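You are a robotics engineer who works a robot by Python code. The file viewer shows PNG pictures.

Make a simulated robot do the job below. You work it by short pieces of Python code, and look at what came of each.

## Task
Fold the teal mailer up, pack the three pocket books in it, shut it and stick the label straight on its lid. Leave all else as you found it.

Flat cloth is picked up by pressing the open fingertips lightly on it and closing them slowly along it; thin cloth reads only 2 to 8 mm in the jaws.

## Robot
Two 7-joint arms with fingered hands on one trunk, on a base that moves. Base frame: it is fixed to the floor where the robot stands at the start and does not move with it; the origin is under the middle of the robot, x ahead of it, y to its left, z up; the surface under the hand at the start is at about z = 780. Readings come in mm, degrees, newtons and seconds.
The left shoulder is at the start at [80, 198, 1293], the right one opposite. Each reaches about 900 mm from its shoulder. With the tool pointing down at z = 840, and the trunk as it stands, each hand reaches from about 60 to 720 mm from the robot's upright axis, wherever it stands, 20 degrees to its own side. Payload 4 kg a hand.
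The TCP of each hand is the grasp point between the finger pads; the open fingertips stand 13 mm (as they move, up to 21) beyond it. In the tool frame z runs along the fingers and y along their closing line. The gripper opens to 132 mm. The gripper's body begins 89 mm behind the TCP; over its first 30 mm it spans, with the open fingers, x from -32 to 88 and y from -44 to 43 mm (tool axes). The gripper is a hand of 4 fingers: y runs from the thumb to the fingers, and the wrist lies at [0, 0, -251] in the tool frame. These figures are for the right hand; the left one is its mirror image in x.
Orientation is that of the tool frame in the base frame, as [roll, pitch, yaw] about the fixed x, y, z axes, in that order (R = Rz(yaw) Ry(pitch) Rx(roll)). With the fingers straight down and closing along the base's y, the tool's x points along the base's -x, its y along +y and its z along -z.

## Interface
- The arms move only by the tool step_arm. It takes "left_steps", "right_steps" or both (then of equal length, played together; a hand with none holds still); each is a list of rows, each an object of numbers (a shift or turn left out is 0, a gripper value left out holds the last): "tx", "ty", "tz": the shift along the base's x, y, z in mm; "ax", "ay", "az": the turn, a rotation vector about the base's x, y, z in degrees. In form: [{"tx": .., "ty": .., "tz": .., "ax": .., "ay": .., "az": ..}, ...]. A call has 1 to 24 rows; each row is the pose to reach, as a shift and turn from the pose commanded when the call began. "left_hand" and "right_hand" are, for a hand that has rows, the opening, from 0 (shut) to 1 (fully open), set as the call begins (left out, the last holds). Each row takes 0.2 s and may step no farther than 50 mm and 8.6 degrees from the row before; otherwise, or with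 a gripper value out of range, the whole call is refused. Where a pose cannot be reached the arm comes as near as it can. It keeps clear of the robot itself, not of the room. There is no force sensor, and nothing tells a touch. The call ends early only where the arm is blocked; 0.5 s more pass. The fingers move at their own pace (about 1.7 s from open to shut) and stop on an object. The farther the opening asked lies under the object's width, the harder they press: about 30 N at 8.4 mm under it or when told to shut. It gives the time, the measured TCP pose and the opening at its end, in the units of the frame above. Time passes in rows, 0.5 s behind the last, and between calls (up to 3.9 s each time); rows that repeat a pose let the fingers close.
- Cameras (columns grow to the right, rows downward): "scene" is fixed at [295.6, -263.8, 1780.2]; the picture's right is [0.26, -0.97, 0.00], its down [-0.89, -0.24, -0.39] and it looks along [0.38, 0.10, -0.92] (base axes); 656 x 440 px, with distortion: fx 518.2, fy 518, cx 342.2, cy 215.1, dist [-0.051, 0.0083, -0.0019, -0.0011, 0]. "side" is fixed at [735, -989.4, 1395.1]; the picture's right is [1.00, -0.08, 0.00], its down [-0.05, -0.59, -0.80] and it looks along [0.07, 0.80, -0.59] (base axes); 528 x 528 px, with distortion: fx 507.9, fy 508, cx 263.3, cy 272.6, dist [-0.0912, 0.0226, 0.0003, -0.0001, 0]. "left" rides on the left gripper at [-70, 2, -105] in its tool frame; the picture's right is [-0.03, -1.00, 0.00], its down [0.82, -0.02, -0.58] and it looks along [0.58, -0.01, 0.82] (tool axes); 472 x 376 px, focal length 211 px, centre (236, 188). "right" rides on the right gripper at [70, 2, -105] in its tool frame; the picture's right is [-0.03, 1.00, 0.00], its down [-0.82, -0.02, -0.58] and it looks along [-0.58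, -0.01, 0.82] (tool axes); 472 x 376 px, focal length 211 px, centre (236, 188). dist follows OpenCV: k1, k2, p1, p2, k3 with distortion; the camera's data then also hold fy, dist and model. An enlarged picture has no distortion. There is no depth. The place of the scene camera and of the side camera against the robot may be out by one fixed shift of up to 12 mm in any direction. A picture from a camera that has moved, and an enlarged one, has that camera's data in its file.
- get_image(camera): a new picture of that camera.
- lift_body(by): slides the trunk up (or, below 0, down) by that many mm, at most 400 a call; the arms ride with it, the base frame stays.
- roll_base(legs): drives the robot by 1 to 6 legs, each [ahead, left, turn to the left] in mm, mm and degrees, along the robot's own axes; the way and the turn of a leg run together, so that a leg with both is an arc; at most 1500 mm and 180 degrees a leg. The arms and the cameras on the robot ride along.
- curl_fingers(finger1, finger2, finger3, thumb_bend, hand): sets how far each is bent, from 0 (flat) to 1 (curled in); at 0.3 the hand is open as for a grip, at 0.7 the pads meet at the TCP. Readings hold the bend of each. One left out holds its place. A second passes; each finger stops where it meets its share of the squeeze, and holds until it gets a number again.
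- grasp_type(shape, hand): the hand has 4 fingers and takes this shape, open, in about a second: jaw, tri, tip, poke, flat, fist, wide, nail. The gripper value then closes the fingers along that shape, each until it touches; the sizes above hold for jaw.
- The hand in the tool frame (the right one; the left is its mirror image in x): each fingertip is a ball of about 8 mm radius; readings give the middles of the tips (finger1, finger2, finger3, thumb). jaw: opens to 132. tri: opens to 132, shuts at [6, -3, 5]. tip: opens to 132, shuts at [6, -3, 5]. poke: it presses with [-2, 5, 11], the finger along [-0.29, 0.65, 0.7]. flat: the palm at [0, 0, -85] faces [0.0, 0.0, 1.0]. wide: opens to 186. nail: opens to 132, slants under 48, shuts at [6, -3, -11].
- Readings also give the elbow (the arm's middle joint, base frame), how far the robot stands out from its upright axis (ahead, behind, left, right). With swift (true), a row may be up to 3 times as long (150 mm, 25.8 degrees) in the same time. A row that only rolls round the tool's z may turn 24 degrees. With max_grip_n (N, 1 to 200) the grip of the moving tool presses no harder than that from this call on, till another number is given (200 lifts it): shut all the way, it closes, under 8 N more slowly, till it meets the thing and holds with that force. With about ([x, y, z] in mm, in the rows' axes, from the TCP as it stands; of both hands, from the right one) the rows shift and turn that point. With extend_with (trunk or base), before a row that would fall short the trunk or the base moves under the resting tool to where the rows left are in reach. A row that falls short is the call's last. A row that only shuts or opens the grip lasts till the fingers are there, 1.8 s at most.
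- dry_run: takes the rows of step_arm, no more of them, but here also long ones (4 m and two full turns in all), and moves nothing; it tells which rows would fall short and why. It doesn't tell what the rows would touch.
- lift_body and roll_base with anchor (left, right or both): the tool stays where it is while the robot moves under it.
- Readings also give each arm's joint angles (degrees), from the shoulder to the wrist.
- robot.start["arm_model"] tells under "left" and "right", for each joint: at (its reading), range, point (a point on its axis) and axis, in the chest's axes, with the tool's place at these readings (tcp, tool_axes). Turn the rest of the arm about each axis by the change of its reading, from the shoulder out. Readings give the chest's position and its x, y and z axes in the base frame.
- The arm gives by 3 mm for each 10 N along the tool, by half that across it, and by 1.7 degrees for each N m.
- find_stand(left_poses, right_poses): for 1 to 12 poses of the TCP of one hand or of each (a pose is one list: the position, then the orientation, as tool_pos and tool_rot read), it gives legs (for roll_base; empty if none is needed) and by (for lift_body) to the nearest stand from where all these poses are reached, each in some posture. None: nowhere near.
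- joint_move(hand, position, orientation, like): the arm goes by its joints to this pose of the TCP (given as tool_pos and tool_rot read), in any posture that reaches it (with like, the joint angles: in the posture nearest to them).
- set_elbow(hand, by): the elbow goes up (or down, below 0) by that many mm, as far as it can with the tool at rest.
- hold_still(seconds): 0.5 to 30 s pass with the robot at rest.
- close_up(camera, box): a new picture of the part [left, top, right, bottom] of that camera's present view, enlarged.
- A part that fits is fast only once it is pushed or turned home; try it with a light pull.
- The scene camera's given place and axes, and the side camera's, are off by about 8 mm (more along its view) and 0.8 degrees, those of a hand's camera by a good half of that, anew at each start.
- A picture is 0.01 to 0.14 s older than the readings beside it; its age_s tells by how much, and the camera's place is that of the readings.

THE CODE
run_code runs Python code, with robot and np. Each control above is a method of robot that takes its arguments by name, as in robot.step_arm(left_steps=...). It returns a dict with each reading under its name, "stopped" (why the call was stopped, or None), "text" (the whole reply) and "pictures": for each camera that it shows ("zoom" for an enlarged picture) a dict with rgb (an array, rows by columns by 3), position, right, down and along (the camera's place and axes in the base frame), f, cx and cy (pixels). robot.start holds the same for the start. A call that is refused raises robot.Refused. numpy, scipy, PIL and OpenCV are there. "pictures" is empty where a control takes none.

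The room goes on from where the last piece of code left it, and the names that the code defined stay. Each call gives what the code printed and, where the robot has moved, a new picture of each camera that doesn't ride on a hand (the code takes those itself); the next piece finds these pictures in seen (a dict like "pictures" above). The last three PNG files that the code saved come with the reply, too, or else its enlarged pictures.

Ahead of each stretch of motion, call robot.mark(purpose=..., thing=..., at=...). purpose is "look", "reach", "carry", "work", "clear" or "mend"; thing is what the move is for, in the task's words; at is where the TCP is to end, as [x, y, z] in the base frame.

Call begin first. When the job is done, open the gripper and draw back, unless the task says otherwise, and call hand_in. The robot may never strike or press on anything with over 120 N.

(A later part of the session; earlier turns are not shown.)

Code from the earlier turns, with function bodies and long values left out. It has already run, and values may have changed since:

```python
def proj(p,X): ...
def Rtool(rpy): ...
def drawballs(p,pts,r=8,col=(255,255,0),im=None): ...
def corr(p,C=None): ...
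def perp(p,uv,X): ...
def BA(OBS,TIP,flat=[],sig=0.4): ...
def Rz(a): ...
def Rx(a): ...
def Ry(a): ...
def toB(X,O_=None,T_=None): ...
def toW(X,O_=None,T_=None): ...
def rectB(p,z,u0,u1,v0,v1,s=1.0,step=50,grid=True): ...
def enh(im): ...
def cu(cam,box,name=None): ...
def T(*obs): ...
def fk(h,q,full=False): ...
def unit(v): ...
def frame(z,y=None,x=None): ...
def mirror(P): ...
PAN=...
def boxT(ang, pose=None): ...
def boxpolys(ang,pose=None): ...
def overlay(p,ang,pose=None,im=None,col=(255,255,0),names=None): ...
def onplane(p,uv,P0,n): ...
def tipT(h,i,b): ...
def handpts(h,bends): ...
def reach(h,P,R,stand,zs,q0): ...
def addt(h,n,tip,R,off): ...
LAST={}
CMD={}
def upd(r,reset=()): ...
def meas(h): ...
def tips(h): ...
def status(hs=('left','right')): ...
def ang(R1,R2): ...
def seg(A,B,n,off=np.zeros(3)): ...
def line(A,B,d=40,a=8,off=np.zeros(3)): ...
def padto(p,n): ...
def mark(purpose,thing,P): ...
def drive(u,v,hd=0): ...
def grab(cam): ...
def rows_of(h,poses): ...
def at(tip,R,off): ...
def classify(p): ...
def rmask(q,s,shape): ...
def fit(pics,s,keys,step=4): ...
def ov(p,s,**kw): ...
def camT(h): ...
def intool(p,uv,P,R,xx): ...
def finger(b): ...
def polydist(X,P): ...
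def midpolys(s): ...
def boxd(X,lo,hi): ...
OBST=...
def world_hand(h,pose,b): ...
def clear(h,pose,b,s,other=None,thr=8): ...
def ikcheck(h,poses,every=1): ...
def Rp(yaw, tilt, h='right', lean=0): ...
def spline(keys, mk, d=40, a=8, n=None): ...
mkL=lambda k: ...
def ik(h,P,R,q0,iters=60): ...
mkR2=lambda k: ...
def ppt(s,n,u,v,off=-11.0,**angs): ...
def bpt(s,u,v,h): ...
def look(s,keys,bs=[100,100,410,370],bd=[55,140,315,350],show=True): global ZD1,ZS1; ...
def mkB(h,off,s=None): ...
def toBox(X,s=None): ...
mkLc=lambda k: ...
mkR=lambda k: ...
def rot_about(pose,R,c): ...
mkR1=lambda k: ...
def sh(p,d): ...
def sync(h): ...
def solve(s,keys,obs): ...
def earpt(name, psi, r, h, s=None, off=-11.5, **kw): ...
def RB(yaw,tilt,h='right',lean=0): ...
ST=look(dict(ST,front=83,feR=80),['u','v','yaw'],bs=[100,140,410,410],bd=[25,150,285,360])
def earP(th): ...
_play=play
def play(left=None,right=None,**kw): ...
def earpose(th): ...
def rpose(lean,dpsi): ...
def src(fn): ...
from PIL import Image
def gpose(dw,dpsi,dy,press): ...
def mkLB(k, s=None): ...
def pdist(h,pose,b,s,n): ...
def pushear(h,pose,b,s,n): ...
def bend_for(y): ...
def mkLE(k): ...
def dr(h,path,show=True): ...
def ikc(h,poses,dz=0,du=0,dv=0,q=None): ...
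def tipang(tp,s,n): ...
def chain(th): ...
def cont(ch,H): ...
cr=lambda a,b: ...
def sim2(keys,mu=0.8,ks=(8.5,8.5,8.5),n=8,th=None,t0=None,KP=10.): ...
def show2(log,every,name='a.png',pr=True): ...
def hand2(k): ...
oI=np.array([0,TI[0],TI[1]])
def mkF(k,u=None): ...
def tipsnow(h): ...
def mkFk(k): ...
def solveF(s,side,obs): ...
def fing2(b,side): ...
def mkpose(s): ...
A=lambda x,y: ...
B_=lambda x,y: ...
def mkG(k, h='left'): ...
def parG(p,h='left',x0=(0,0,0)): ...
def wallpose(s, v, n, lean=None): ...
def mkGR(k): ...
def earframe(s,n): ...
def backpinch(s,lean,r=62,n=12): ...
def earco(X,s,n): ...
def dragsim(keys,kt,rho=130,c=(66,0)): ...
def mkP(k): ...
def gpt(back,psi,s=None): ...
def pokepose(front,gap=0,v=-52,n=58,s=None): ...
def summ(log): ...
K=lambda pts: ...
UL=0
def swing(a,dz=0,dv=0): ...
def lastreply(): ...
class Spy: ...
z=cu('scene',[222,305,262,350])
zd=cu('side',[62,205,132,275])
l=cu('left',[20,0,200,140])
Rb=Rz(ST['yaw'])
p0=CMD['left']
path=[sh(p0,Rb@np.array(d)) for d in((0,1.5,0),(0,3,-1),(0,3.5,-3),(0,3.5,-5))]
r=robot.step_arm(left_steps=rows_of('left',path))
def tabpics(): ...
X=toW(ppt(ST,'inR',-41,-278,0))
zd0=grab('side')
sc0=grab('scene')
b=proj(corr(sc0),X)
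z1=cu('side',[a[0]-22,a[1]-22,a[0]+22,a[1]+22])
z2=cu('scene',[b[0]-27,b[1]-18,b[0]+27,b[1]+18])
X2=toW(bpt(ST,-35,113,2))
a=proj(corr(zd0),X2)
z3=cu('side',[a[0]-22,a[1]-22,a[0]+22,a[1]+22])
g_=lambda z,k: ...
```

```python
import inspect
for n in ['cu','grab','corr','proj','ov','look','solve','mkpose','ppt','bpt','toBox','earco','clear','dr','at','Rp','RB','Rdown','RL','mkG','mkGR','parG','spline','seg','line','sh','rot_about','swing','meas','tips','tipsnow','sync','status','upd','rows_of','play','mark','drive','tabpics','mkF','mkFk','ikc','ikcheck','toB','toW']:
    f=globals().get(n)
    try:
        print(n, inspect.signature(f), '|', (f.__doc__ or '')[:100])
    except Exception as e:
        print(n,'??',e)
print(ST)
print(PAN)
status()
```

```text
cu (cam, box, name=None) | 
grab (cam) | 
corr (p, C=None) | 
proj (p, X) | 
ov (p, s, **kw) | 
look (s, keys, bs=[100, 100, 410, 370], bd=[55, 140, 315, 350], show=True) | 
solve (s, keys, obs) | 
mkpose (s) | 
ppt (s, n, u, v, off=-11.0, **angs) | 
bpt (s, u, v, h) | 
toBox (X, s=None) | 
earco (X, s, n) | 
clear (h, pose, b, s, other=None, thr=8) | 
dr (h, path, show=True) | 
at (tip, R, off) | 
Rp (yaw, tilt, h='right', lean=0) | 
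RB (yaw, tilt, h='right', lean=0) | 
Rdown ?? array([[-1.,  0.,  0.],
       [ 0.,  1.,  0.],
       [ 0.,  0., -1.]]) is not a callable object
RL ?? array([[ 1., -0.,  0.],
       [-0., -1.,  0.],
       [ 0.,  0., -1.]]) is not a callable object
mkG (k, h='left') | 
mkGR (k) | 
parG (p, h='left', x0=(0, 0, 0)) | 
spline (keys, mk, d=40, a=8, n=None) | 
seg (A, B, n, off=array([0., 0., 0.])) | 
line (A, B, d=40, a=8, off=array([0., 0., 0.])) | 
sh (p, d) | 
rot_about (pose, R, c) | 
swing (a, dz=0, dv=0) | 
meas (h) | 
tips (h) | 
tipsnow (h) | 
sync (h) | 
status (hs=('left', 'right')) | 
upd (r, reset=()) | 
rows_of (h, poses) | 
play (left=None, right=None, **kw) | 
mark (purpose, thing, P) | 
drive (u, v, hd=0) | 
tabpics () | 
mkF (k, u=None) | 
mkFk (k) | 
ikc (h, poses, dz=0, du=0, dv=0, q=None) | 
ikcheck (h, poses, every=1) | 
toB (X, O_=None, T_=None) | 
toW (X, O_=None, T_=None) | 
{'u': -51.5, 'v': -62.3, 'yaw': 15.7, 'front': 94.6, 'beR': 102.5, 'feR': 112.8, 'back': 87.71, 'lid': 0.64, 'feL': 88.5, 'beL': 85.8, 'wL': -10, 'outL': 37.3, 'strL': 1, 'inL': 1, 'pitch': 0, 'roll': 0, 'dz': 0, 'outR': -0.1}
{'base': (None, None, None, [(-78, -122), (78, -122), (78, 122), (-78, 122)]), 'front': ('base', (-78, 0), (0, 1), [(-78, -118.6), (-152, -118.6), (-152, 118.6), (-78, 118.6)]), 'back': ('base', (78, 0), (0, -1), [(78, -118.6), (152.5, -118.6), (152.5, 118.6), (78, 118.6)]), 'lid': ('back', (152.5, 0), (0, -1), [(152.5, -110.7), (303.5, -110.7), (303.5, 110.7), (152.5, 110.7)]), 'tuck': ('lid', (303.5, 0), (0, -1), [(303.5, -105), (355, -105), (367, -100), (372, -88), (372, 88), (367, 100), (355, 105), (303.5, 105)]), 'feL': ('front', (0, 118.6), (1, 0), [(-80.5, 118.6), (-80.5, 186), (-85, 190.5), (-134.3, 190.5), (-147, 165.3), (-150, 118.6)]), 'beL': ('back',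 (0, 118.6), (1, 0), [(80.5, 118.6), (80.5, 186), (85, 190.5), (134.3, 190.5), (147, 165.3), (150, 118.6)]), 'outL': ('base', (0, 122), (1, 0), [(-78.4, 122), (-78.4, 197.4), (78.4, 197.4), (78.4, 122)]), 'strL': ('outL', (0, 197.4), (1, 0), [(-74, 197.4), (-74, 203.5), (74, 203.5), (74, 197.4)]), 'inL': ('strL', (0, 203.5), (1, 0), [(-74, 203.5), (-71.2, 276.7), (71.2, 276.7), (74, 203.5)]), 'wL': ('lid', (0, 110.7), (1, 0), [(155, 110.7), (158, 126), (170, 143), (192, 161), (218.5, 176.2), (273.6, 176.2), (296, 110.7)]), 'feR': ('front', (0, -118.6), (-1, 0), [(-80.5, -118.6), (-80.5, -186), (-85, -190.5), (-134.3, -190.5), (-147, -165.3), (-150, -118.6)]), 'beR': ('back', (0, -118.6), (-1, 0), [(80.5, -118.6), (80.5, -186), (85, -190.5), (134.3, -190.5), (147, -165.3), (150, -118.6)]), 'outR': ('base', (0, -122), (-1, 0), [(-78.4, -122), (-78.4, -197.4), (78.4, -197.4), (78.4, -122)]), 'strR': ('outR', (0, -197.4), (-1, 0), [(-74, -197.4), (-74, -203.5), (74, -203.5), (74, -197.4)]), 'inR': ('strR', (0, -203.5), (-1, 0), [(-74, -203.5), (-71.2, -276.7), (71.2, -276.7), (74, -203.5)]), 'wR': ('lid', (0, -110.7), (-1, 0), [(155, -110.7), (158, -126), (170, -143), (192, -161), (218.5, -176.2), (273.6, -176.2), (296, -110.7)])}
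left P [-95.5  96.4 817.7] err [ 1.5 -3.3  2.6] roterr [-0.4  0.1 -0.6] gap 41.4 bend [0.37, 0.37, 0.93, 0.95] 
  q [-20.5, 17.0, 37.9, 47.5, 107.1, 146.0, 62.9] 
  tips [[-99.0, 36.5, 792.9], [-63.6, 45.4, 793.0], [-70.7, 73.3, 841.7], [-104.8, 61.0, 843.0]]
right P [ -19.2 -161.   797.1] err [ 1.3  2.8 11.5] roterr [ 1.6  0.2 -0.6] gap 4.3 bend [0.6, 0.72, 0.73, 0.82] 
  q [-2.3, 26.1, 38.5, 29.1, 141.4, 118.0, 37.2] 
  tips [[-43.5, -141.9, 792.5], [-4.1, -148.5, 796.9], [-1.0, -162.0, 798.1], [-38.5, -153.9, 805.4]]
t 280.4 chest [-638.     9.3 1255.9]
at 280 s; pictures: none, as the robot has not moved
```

```python
from PIL import Image
for c in ['scene','side','left','right']:
    p=robot.get_image(camera=c)['pictures'][c]
    globals()['p_'+c]=p
a=Image.fromarray(p_scene['rgb']).resize((1312,880)); a.save('sc.png')
b=Image.fromarray(p_side['rgb']).resize((1056,1056)); b.save('sd.png')
W=Image.new('RGB',(944*2,752))
W.paste(Image.fromarray(p_left['rgb']).resize((944,752)),(0,0)); W.paste(Image.fromarray(p_right['rgb']).resize((944,752)),(944,0)); W.save('hands.png')
import dis
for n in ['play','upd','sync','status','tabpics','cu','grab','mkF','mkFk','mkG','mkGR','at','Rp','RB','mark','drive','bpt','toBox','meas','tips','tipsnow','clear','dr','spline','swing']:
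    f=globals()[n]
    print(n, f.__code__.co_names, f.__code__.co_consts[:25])
```

```text
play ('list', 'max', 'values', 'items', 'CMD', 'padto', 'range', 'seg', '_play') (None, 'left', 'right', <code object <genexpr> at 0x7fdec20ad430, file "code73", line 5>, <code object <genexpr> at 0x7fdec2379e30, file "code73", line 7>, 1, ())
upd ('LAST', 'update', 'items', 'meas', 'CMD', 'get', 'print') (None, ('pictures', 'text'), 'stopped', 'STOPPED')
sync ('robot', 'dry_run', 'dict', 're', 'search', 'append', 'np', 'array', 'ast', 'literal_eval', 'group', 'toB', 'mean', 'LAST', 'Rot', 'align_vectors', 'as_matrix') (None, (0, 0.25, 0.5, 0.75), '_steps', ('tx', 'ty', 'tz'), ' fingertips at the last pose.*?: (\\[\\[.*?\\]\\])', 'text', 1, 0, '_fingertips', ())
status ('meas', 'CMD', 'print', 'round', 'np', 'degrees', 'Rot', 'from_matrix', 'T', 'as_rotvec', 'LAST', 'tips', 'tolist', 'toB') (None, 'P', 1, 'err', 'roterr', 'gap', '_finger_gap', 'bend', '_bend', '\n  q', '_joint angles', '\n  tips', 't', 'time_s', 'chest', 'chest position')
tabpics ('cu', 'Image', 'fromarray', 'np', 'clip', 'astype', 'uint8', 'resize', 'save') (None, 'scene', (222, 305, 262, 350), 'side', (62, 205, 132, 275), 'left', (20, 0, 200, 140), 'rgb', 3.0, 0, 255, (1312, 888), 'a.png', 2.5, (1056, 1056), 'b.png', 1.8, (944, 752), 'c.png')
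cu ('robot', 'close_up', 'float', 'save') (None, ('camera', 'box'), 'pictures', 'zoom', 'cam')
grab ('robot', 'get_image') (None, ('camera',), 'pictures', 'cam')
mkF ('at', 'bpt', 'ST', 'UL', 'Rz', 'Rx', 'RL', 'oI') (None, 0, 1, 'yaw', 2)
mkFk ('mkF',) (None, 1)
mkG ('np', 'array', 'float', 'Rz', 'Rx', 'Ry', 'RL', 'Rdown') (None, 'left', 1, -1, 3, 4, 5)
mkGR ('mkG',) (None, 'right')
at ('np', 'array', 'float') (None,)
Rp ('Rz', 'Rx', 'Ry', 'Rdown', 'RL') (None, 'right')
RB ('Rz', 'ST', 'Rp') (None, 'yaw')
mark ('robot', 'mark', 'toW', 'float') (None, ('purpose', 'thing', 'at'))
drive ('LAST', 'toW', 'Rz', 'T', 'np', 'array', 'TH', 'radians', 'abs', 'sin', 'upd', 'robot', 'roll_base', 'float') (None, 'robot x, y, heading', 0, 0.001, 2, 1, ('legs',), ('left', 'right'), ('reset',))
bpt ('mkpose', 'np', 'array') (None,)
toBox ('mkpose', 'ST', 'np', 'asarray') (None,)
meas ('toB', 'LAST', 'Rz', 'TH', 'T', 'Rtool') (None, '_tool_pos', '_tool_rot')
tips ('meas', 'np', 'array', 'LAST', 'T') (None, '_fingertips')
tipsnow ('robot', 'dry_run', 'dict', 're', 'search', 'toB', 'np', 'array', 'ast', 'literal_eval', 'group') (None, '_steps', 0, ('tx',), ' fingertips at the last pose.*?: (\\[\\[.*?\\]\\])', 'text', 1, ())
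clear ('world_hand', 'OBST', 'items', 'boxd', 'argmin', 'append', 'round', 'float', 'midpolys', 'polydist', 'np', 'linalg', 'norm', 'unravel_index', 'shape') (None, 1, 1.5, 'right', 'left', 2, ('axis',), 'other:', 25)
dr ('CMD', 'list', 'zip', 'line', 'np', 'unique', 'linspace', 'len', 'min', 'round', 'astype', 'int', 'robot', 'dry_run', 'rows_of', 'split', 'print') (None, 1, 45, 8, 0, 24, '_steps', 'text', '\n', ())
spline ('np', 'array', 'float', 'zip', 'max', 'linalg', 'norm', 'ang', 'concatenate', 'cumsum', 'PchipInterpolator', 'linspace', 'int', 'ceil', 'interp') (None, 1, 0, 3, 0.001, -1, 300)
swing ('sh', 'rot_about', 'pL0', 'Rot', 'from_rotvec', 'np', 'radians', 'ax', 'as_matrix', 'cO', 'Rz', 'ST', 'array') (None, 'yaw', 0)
at 280 s; pictures: sc.png, sd.png, hands.png
```

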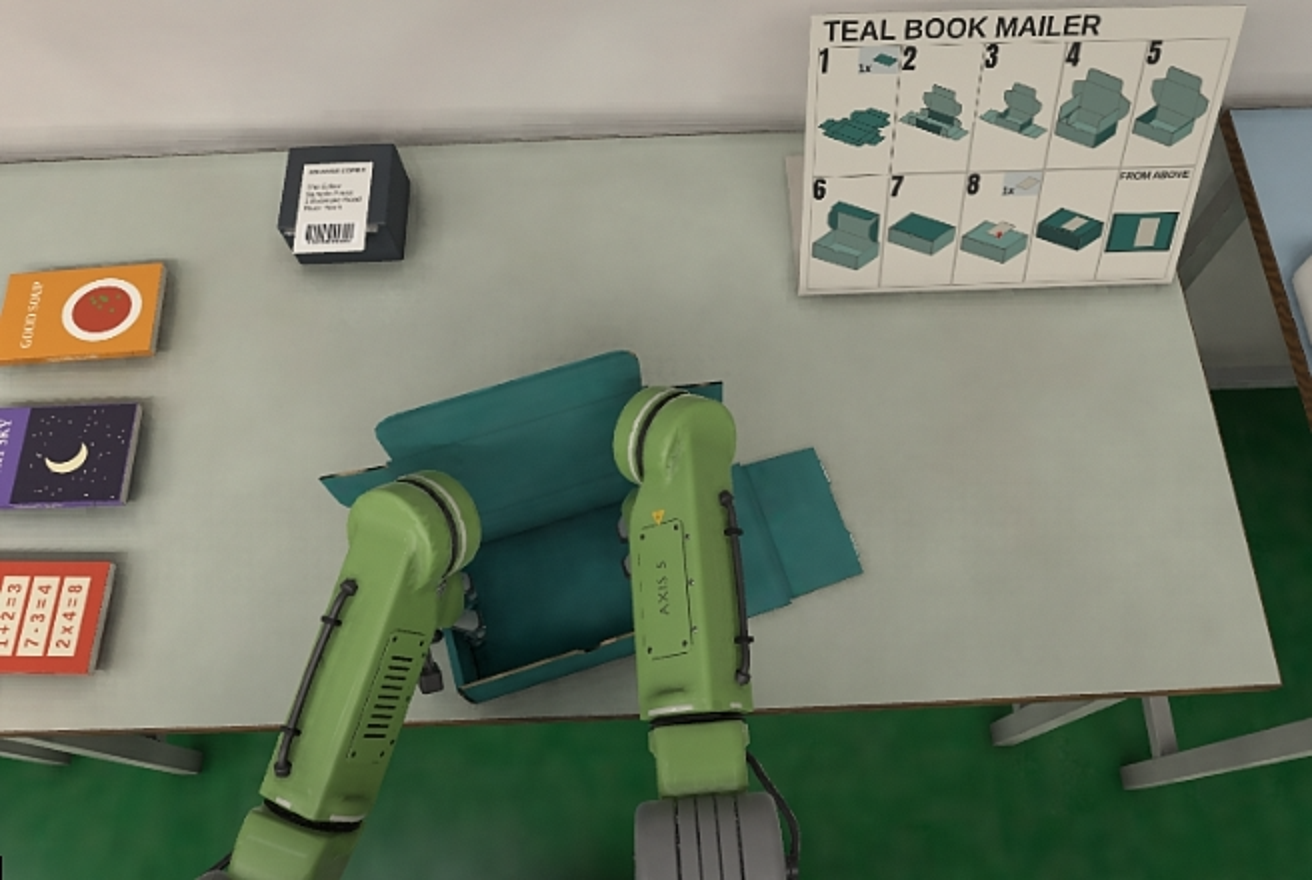

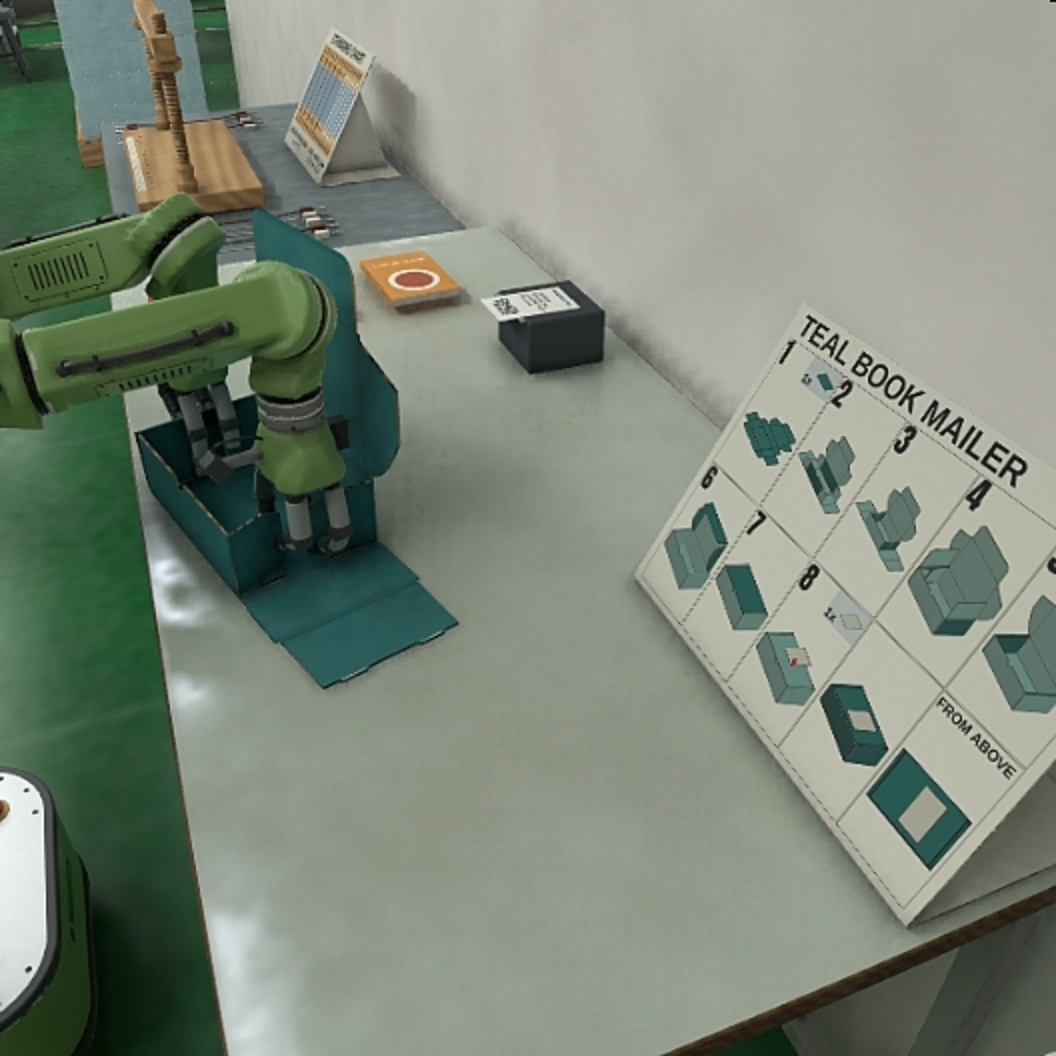

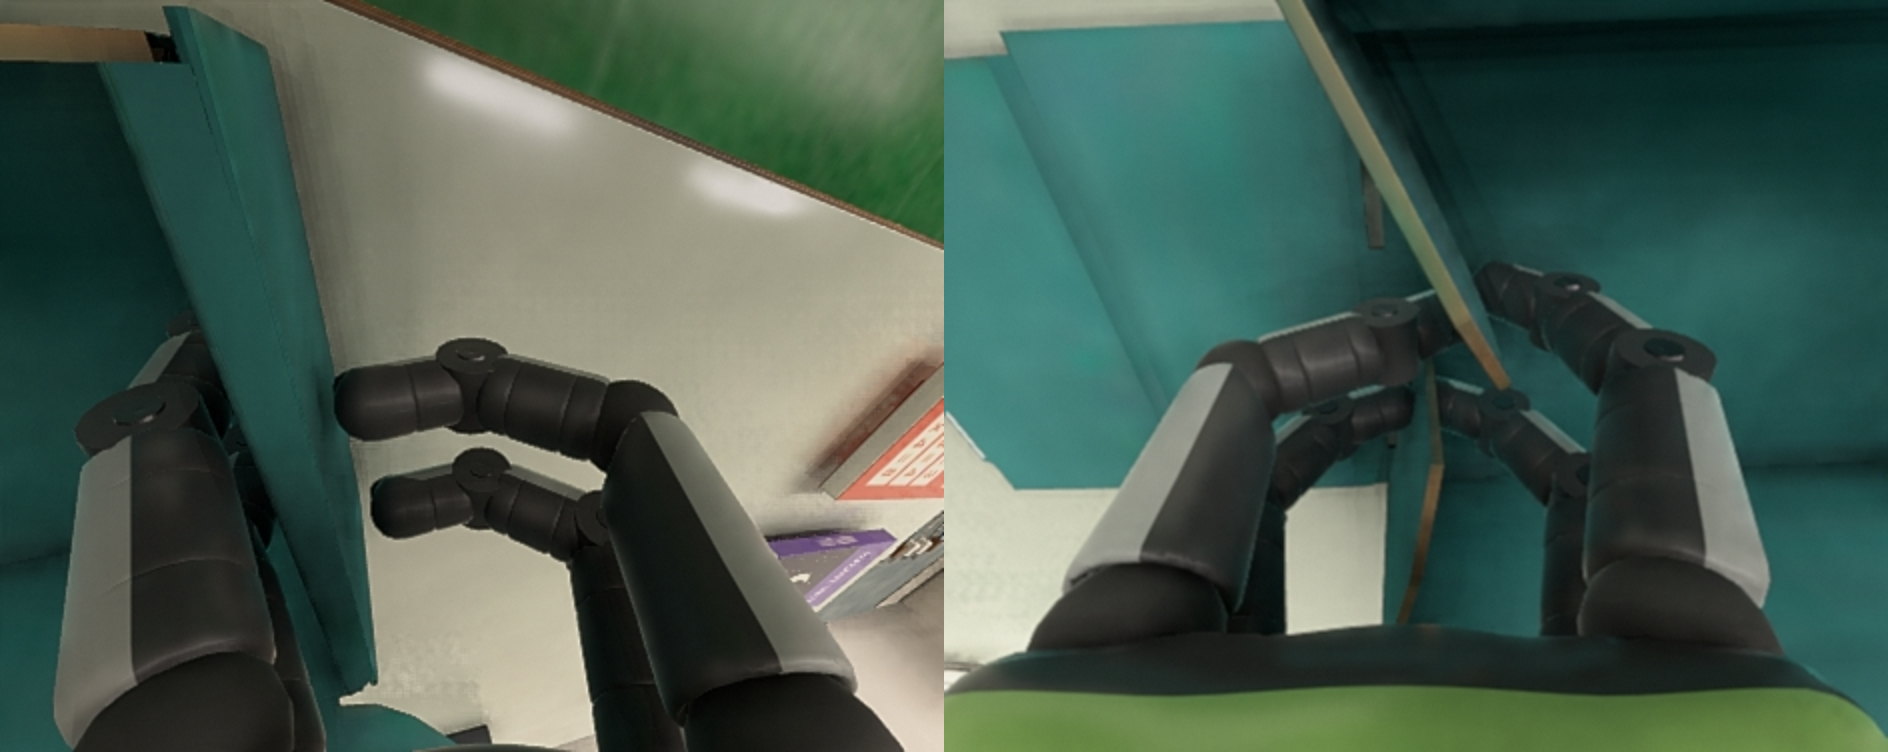

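```python
tabpics()
```

```text
at 280 s; pictures: a.png, b.png, c.png
```

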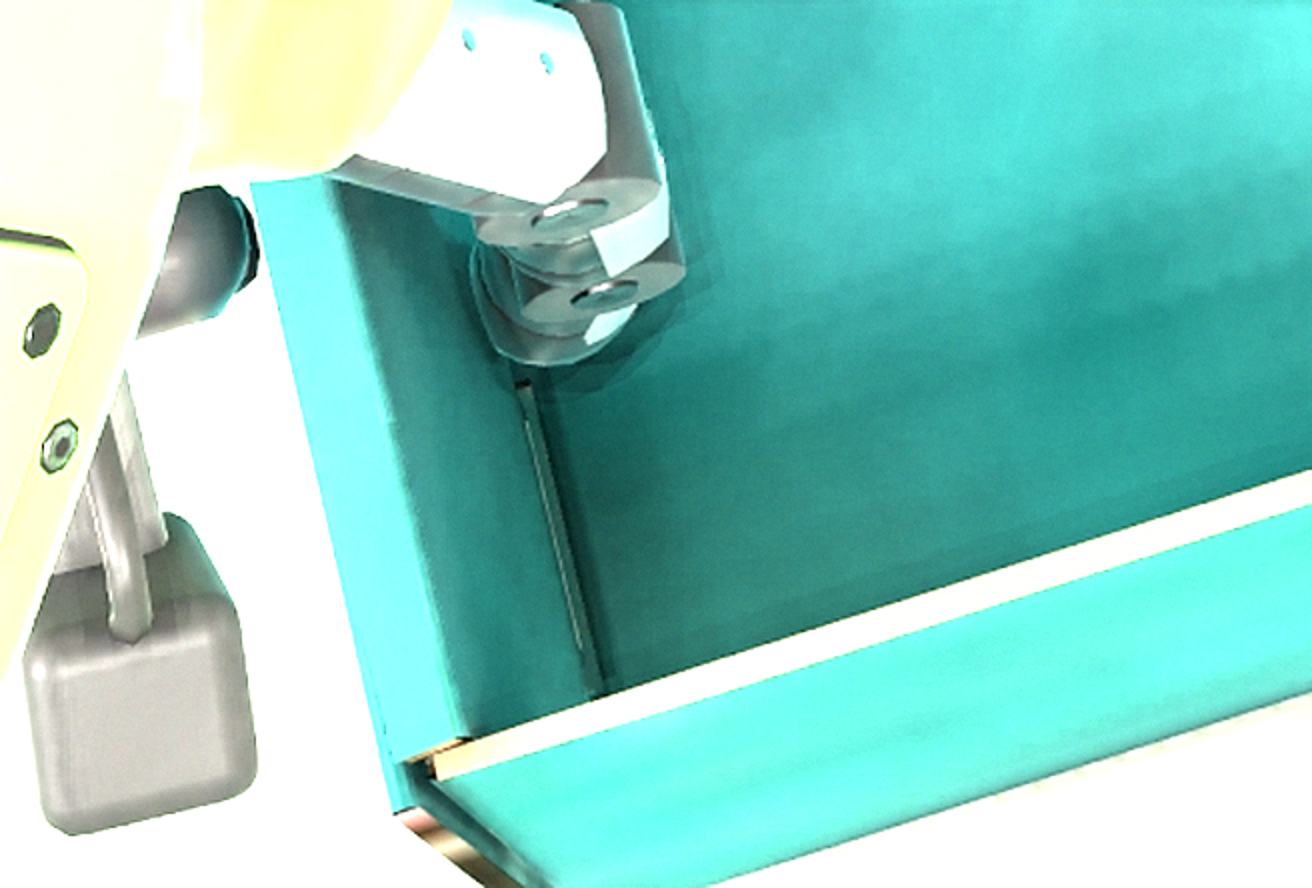

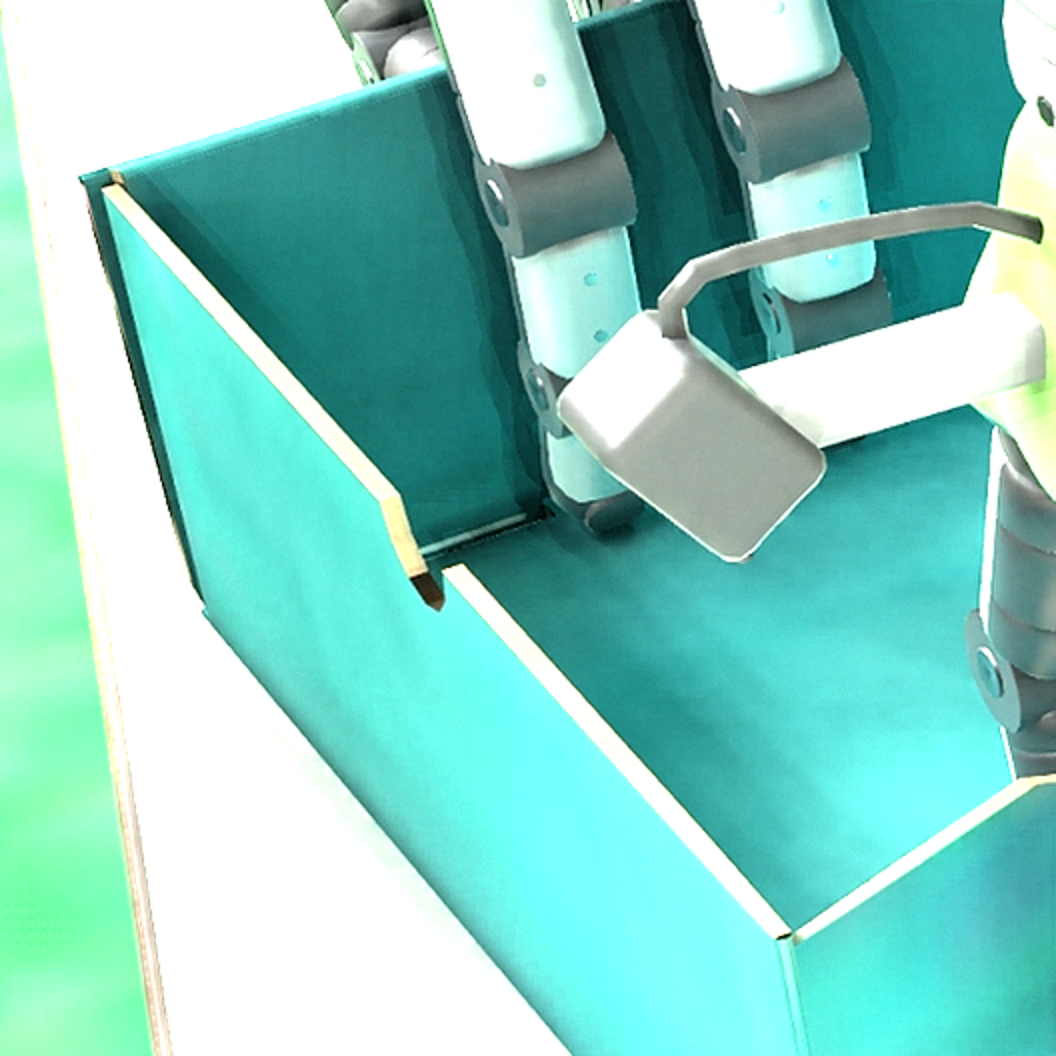

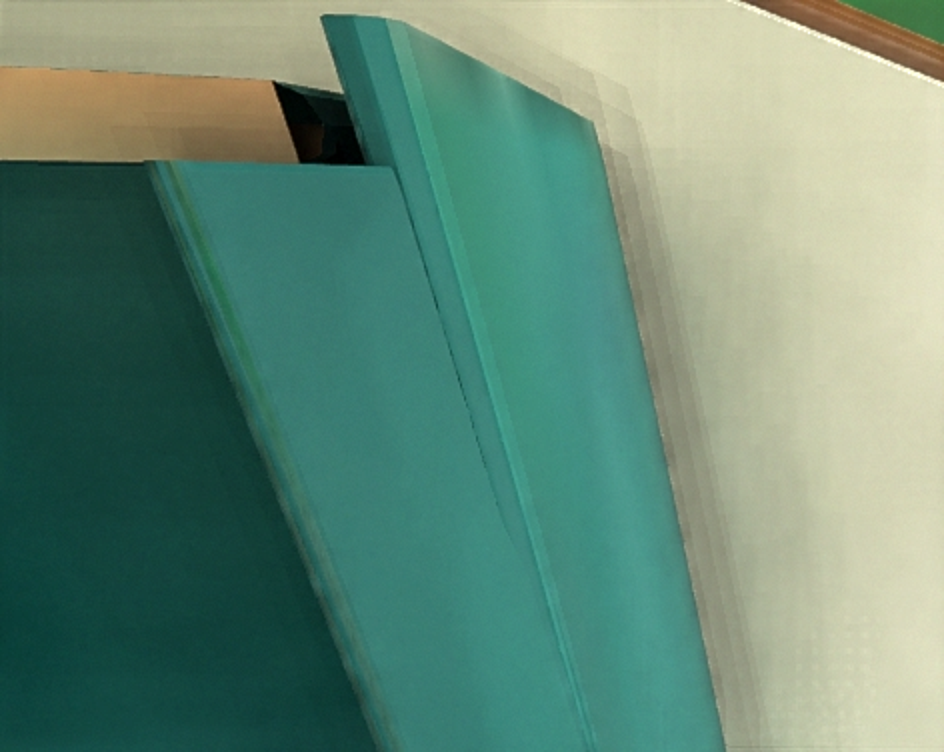

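```python
mark('work','teal mailer: check left side wall tabs',meas('left')[0])
r=robot.curl_fingers(finger1=.31,finger2=.31,hand='left'); upd(r)
print(r['text'][:1500])
status(('left',))
print([toBox(t).round(1) for t in tips('left')])
tabpics()
```

```text
time_s: 281.7
left_tool_pos: [428.2, 57.4, 816.8]
left_tool_rot: [-163.4, 0.2, 32.3]
left_finger_gap: 45.1
left_shape: fingers
left_bend: [0.32, 0.32, 0.93, 0.98]
left_fingertips: [[-17.8, 69.8, 8.2], [18.5, 70.1, 6.7], [17.9, 20.7, -31.3], [-18.7, 24.3, -32.2]]
left_joint angles: [-20.3, 16.8, 38.2, 47.6, 107.0, 146.1, 62.5]
left_elbow: [159.6, 13.9, 1028.7]
right_tool_pos: [578.7, -167.5, 797.1]
right_tool_rot: [178.5, -1.9, -147.3]
right_finger_gap: 4.4
right_shape: fingers
right_bend: [0.6, 0.72, 0.73, 0.82]
right_fingertips: [[18.2, 24.8, 5.9], [-17.9, 8.1, -0.1], [-17.2, -5.7, -1.7], [17.0, 12.2, -7.4]]
right_joint angles: [-2.3, 26.2, 38.4, 29.0, 141.3, 117.9, 37.2]
right_elbow: [300.3, -271.9, 1062.5]
trunk travel left (down, up): [-661.0, 179.0]
robot x, y, heading: [-61.0, -190.5, 17.3]
stands out: [688.0, 275.0, 285.0, 275.0]
chest position: [-63.5, -187.4, 1255.6]
chest axes: [[0.9551, 0.2963, 0.0001], [-0.2963, 0.9551, -0.0004], [-0.0002, 0.0003, 1.0]]
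left P [-96.3  98.5 816.8] err [ 0.8 -1.2  1.7] roterr [-0.4  0.1 -0.6] gap 45.1 bend [0.32, 0.32, 0.93, 0.98] 
  q [-20.3, 16.8, 38.2, 47.6, 107.0, 146.1, 62.5] 
  tips [[-96.7, 31.6, 789.1], [-61.5, 40.3, 790.3], [-71.4, 75.4, 840.8], [-105.8, 62.3, 840.8]]
t 281.7 chest [-638.4   10.3 1255.6]
[array([-18.2, 102.6,   6.1]), array([ 18.1, 101.5,   7.3]), array([ 18.1, 138. ,  57.8]), array([-18.5, 134.7,  57.8])]
at 282 s; pictures: scene, side, a.png, b.png, c.png
```

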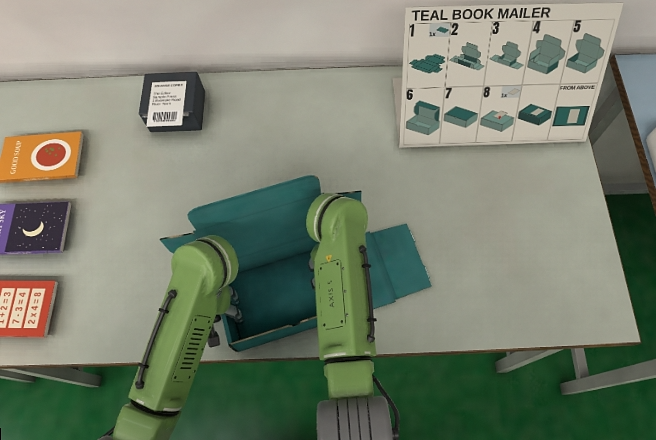

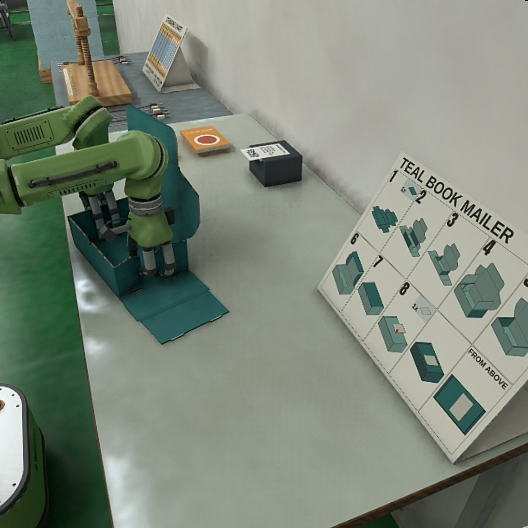

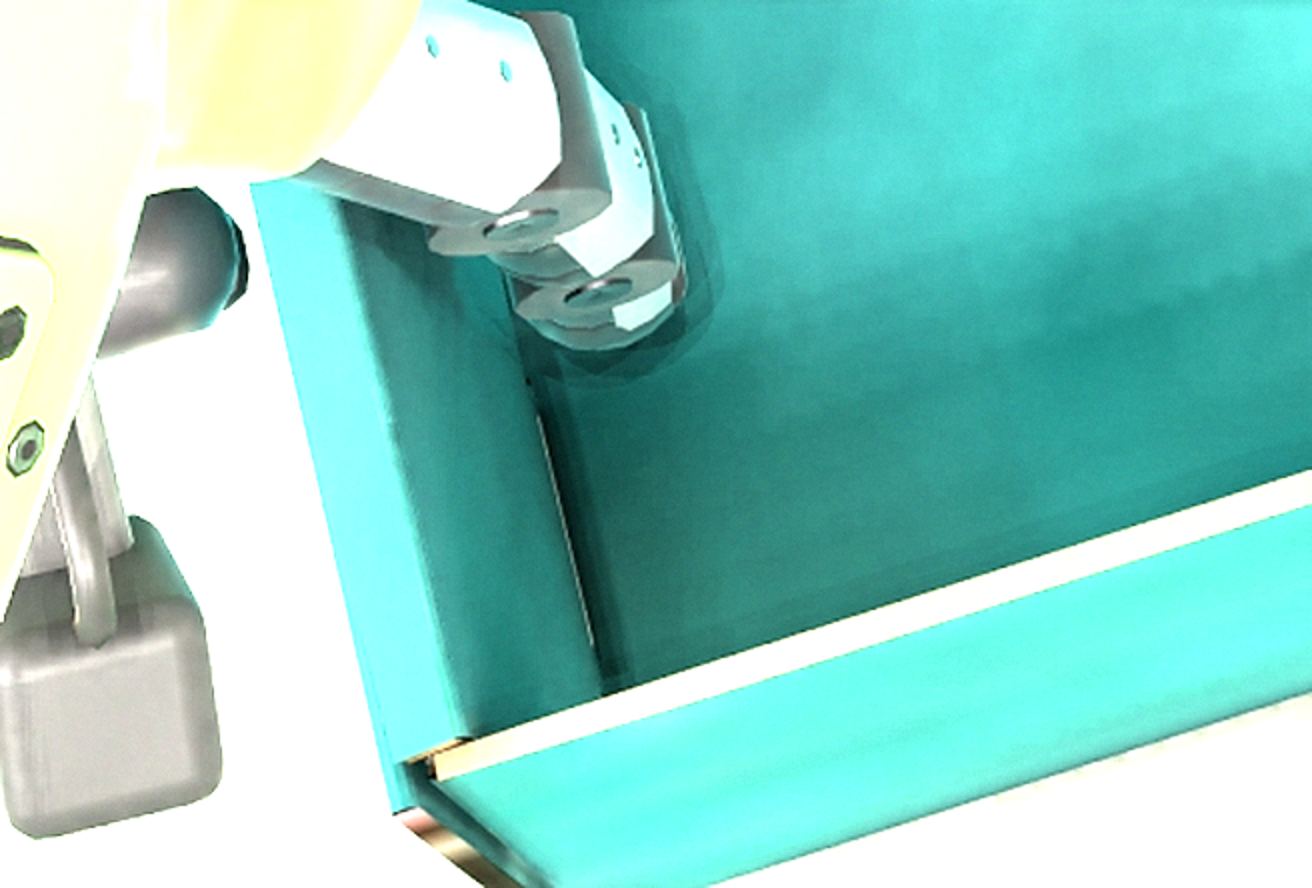

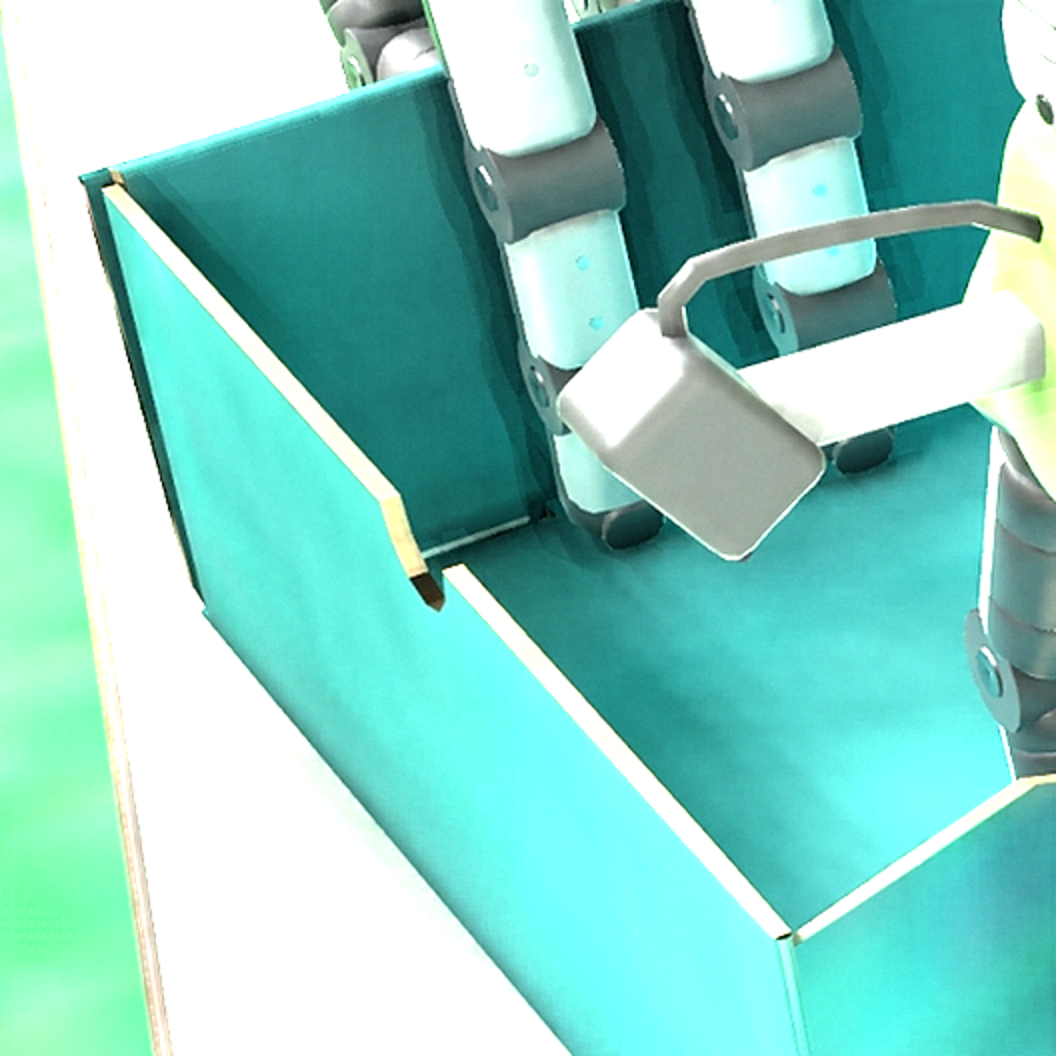

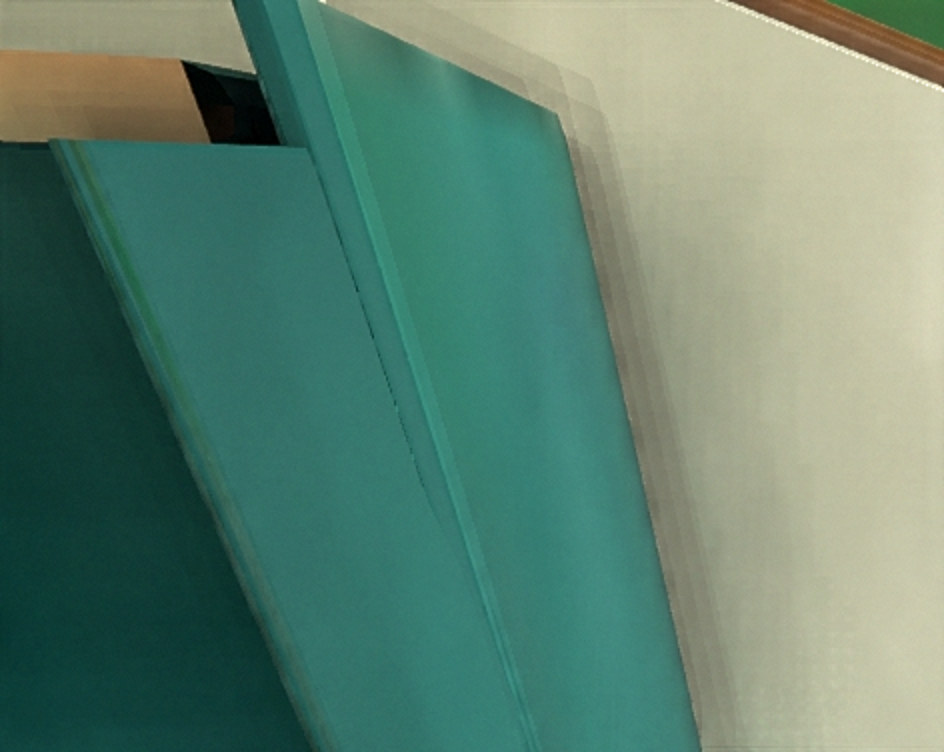

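```python
ST.update(outL=90,strL=90,inL=90,feL=90,beL=90)
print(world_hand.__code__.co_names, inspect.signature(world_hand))
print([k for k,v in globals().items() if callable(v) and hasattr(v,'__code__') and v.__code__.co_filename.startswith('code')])
print(oI,UL,CMD['left'],OBST)
```

```text
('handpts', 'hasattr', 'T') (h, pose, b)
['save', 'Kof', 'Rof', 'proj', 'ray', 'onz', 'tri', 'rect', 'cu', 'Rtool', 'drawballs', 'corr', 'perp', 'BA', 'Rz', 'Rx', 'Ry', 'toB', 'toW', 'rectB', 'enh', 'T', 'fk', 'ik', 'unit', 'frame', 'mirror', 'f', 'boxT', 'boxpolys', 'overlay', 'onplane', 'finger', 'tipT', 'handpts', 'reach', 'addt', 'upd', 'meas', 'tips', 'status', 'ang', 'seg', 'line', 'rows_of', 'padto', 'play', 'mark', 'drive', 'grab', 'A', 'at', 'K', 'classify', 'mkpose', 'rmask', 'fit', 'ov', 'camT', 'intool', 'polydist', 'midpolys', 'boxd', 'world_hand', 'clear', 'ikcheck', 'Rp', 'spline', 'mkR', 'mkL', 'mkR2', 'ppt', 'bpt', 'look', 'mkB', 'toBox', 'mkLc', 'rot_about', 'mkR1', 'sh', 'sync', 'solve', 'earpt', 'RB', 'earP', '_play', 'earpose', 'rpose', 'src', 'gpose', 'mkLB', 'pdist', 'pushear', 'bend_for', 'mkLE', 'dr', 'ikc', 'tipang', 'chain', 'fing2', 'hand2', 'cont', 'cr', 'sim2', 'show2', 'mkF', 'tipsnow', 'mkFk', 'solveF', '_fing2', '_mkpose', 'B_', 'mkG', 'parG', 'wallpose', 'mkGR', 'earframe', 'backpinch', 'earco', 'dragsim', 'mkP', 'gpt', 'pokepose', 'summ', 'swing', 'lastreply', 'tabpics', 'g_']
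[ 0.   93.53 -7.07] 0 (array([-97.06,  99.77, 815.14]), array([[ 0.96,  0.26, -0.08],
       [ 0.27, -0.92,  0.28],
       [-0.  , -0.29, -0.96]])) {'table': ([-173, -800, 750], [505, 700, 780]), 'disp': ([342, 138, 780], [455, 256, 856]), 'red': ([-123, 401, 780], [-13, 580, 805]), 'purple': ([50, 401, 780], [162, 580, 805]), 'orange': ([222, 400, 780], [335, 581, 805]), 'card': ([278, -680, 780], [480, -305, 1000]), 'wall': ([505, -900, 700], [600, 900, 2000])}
at 282 s; pictures: none, as the robot has not moved
```

```python
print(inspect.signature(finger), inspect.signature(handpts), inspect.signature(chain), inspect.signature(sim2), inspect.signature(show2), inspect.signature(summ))
for b in [.1,.3,.45,.7,.85,.95,1.0]:
    print(b, np.round(finger(b),1).tolist())
hp=world_hand('left',meas('left'),[.32,.32,.93,.98])
print(type(hp), [np.shape(x) for x in hp])
print(clear('left',meas('left'),[.32,.32,.93,.98],ST))
import dis,io
def show(f):
    s=io.StringIO(); dis.dis(f,file=s); 
    print(' '.join([l.split('(',1)[1].rstrip(')') if '(' in l else l.split()[-2 if l.split()[-1].isdigit() else -1] for l in s.getvalue().splitlines() if l.strip()]))
show(mkF); show(at); show(Rp); show(mkG); show(play); show(_play); show(rows_of)
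```

```text
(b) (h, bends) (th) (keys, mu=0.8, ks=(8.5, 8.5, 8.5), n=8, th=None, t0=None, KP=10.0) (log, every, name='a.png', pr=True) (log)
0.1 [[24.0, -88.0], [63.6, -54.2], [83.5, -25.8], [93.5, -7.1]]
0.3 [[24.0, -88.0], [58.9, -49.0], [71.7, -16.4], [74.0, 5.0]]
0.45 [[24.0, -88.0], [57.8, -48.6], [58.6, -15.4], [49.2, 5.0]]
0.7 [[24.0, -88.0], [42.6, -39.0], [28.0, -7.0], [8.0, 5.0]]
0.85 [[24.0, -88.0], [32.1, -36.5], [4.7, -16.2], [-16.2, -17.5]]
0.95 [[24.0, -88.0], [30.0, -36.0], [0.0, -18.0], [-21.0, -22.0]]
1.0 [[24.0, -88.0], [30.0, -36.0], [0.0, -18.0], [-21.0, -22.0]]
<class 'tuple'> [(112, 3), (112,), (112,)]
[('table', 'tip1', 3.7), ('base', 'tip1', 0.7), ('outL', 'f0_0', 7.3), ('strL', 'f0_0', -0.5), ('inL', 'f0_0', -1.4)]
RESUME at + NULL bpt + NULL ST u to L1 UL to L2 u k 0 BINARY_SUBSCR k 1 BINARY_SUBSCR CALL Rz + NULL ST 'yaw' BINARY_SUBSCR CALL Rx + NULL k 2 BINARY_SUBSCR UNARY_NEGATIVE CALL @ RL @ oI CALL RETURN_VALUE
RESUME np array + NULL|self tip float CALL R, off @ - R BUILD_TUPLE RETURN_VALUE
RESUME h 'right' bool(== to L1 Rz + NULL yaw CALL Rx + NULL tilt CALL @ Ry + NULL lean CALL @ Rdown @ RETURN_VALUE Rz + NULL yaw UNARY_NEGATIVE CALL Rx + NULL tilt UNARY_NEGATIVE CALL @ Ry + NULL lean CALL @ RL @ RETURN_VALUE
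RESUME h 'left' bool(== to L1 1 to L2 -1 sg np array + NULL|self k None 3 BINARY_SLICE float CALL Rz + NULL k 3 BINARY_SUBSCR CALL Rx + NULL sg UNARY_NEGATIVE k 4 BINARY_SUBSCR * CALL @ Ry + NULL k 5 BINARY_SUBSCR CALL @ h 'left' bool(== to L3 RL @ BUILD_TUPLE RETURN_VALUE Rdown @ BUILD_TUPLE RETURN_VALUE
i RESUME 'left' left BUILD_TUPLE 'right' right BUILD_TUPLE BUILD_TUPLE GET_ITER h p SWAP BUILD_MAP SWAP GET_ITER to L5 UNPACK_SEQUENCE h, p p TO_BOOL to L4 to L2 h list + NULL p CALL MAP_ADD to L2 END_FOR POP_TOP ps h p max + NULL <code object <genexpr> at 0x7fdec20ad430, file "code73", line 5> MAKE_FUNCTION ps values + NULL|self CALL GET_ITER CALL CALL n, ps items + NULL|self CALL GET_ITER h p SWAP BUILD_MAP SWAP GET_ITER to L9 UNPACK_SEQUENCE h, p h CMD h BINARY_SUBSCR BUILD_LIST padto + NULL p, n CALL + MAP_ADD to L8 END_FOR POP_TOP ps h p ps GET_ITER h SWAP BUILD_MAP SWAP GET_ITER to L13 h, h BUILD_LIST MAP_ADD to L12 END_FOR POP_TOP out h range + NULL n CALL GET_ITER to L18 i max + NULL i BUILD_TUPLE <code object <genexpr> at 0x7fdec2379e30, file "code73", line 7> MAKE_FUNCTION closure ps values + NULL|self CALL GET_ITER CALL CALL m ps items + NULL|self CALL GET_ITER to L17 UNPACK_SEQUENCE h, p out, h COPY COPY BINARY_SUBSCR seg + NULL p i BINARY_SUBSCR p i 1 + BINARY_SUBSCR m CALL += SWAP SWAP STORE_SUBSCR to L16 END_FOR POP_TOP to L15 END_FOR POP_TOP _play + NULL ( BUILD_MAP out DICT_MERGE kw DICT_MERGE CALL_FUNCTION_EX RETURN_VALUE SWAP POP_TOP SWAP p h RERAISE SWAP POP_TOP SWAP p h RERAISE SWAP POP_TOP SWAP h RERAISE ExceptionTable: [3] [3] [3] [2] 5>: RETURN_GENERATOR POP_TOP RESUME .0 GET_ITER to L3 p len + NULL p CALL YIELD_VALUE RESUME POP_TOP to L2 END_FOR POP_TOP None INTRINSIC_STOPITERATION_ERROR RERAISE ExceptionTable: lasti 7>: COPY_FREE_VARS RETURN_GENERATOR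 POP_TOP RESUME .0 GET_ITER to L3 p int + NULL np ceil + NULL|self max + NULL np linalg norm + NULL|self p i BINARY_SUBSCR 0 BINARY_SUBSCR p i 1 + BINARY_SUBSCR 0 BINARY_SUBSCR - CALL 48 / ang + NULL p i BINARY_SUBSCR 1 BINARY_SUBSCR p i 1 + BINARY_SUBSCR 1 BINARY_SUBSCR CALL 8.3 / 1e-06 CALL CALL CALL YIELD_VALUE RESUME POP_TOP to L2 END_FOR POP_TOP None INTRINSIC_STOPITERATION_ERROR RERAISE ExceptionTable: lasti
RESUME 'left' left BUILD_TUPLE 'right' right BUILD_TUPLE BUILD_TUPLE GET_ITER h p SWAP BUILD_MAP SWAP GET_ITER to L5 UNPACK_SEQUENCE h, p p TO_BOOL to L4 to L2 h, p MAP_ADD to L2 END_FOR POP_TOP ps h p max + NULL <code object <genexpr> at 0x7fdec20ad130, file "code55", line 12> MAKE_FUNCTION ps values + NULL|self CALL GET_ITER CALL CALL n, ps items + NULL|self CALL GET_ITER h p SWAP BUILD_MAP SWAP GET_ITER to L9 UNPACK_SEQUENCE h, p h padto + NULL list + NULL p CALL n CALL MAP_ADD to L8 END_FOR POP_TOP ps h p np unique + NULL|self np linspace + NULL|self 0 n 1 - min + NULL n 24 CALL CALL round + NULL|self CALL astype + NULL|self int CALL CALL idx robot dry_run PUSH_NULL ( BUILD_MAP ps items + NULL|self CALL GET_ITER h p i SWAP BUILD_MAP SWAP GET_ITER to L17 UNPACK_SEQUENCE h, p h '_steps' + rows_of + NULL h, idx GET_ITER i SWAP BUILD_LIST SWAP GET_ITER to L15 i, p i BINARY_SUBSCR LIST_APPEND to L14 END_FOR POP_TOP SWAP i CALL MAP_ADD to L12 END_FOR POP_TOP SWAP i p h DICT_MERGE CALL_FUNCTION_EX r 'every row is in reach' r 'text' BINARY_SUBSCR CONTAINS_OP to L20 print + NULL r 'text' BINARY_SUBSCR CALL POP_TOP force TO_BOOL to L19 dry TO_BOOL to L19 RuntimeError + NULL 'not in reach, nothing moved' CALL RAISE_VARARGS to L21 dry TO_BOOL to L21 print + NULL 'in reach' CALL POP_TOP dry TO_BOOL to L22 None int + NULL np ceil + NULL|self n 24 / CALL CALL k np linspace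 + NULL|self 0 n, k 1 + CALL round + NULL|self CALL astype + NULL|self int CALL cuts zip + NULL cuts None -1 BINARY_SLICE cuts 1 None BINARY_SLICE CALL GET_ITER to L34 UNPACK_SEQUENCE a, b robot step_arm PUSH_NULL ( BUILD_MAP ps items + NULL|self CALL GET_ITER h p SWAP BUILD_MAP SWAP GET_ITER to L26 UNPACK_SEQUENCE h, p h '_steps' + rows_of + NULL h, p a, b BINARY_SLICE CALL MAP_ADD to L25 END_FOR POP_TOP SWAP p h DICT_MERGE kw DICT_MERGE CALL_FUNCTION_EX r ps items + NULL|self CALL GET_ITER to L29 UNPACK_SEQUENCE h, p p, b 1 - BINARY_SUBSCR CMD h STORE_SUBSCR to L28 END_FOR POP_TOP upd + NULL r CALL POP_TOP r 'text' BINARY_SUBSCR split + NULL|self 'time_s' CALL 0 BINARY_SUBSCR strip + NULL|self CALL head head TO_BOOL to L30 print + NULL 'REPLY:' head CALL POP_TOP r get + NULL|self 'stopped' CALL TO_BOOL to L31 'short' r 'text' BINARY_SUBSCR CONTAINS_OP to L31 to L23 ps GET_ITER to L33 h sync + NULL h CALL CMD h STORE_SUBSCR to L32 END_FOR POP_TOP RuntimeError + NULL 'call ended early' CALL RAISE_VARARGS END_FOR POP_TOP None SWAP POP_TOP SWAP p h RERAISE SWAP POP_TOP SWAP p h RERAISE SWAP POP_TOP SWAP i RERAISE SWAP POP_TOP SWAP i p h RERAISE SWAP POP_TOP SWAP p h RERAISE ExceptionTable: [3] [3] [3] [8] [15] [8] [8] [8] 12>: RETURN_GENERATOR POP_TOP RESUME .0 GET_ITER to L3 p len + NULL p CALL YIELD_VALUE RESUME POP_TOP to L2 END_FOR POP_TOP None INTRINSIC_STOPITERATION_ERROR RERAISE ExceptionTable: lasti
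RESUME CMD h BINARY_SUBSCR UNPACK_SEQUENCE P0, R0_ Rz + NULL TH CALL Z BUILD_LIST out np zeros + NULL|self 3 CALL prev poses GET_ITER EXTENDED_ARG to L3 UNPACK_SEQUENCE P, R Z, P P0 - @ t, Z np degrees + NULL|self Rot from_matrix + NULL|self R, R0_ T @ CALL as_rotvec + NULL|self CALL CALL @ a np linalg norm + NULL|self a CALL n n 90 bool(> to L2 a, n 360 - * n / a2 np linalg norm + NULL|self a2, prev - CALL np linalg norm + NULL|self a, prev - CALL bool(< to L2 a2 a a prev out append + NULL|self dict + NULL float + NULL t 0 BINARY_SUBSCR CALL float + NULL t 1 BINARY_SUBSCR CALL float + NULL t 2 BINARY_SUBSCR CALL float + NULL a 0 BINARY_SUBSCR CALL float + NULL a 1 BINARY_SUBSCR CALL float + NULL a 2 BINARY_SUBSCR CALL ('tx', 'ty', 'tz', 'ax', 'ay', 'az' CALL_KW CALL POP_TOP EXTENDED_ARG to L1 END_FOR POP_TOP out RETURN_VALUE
at 282 s; pictures: none, as the robot has not moved
```

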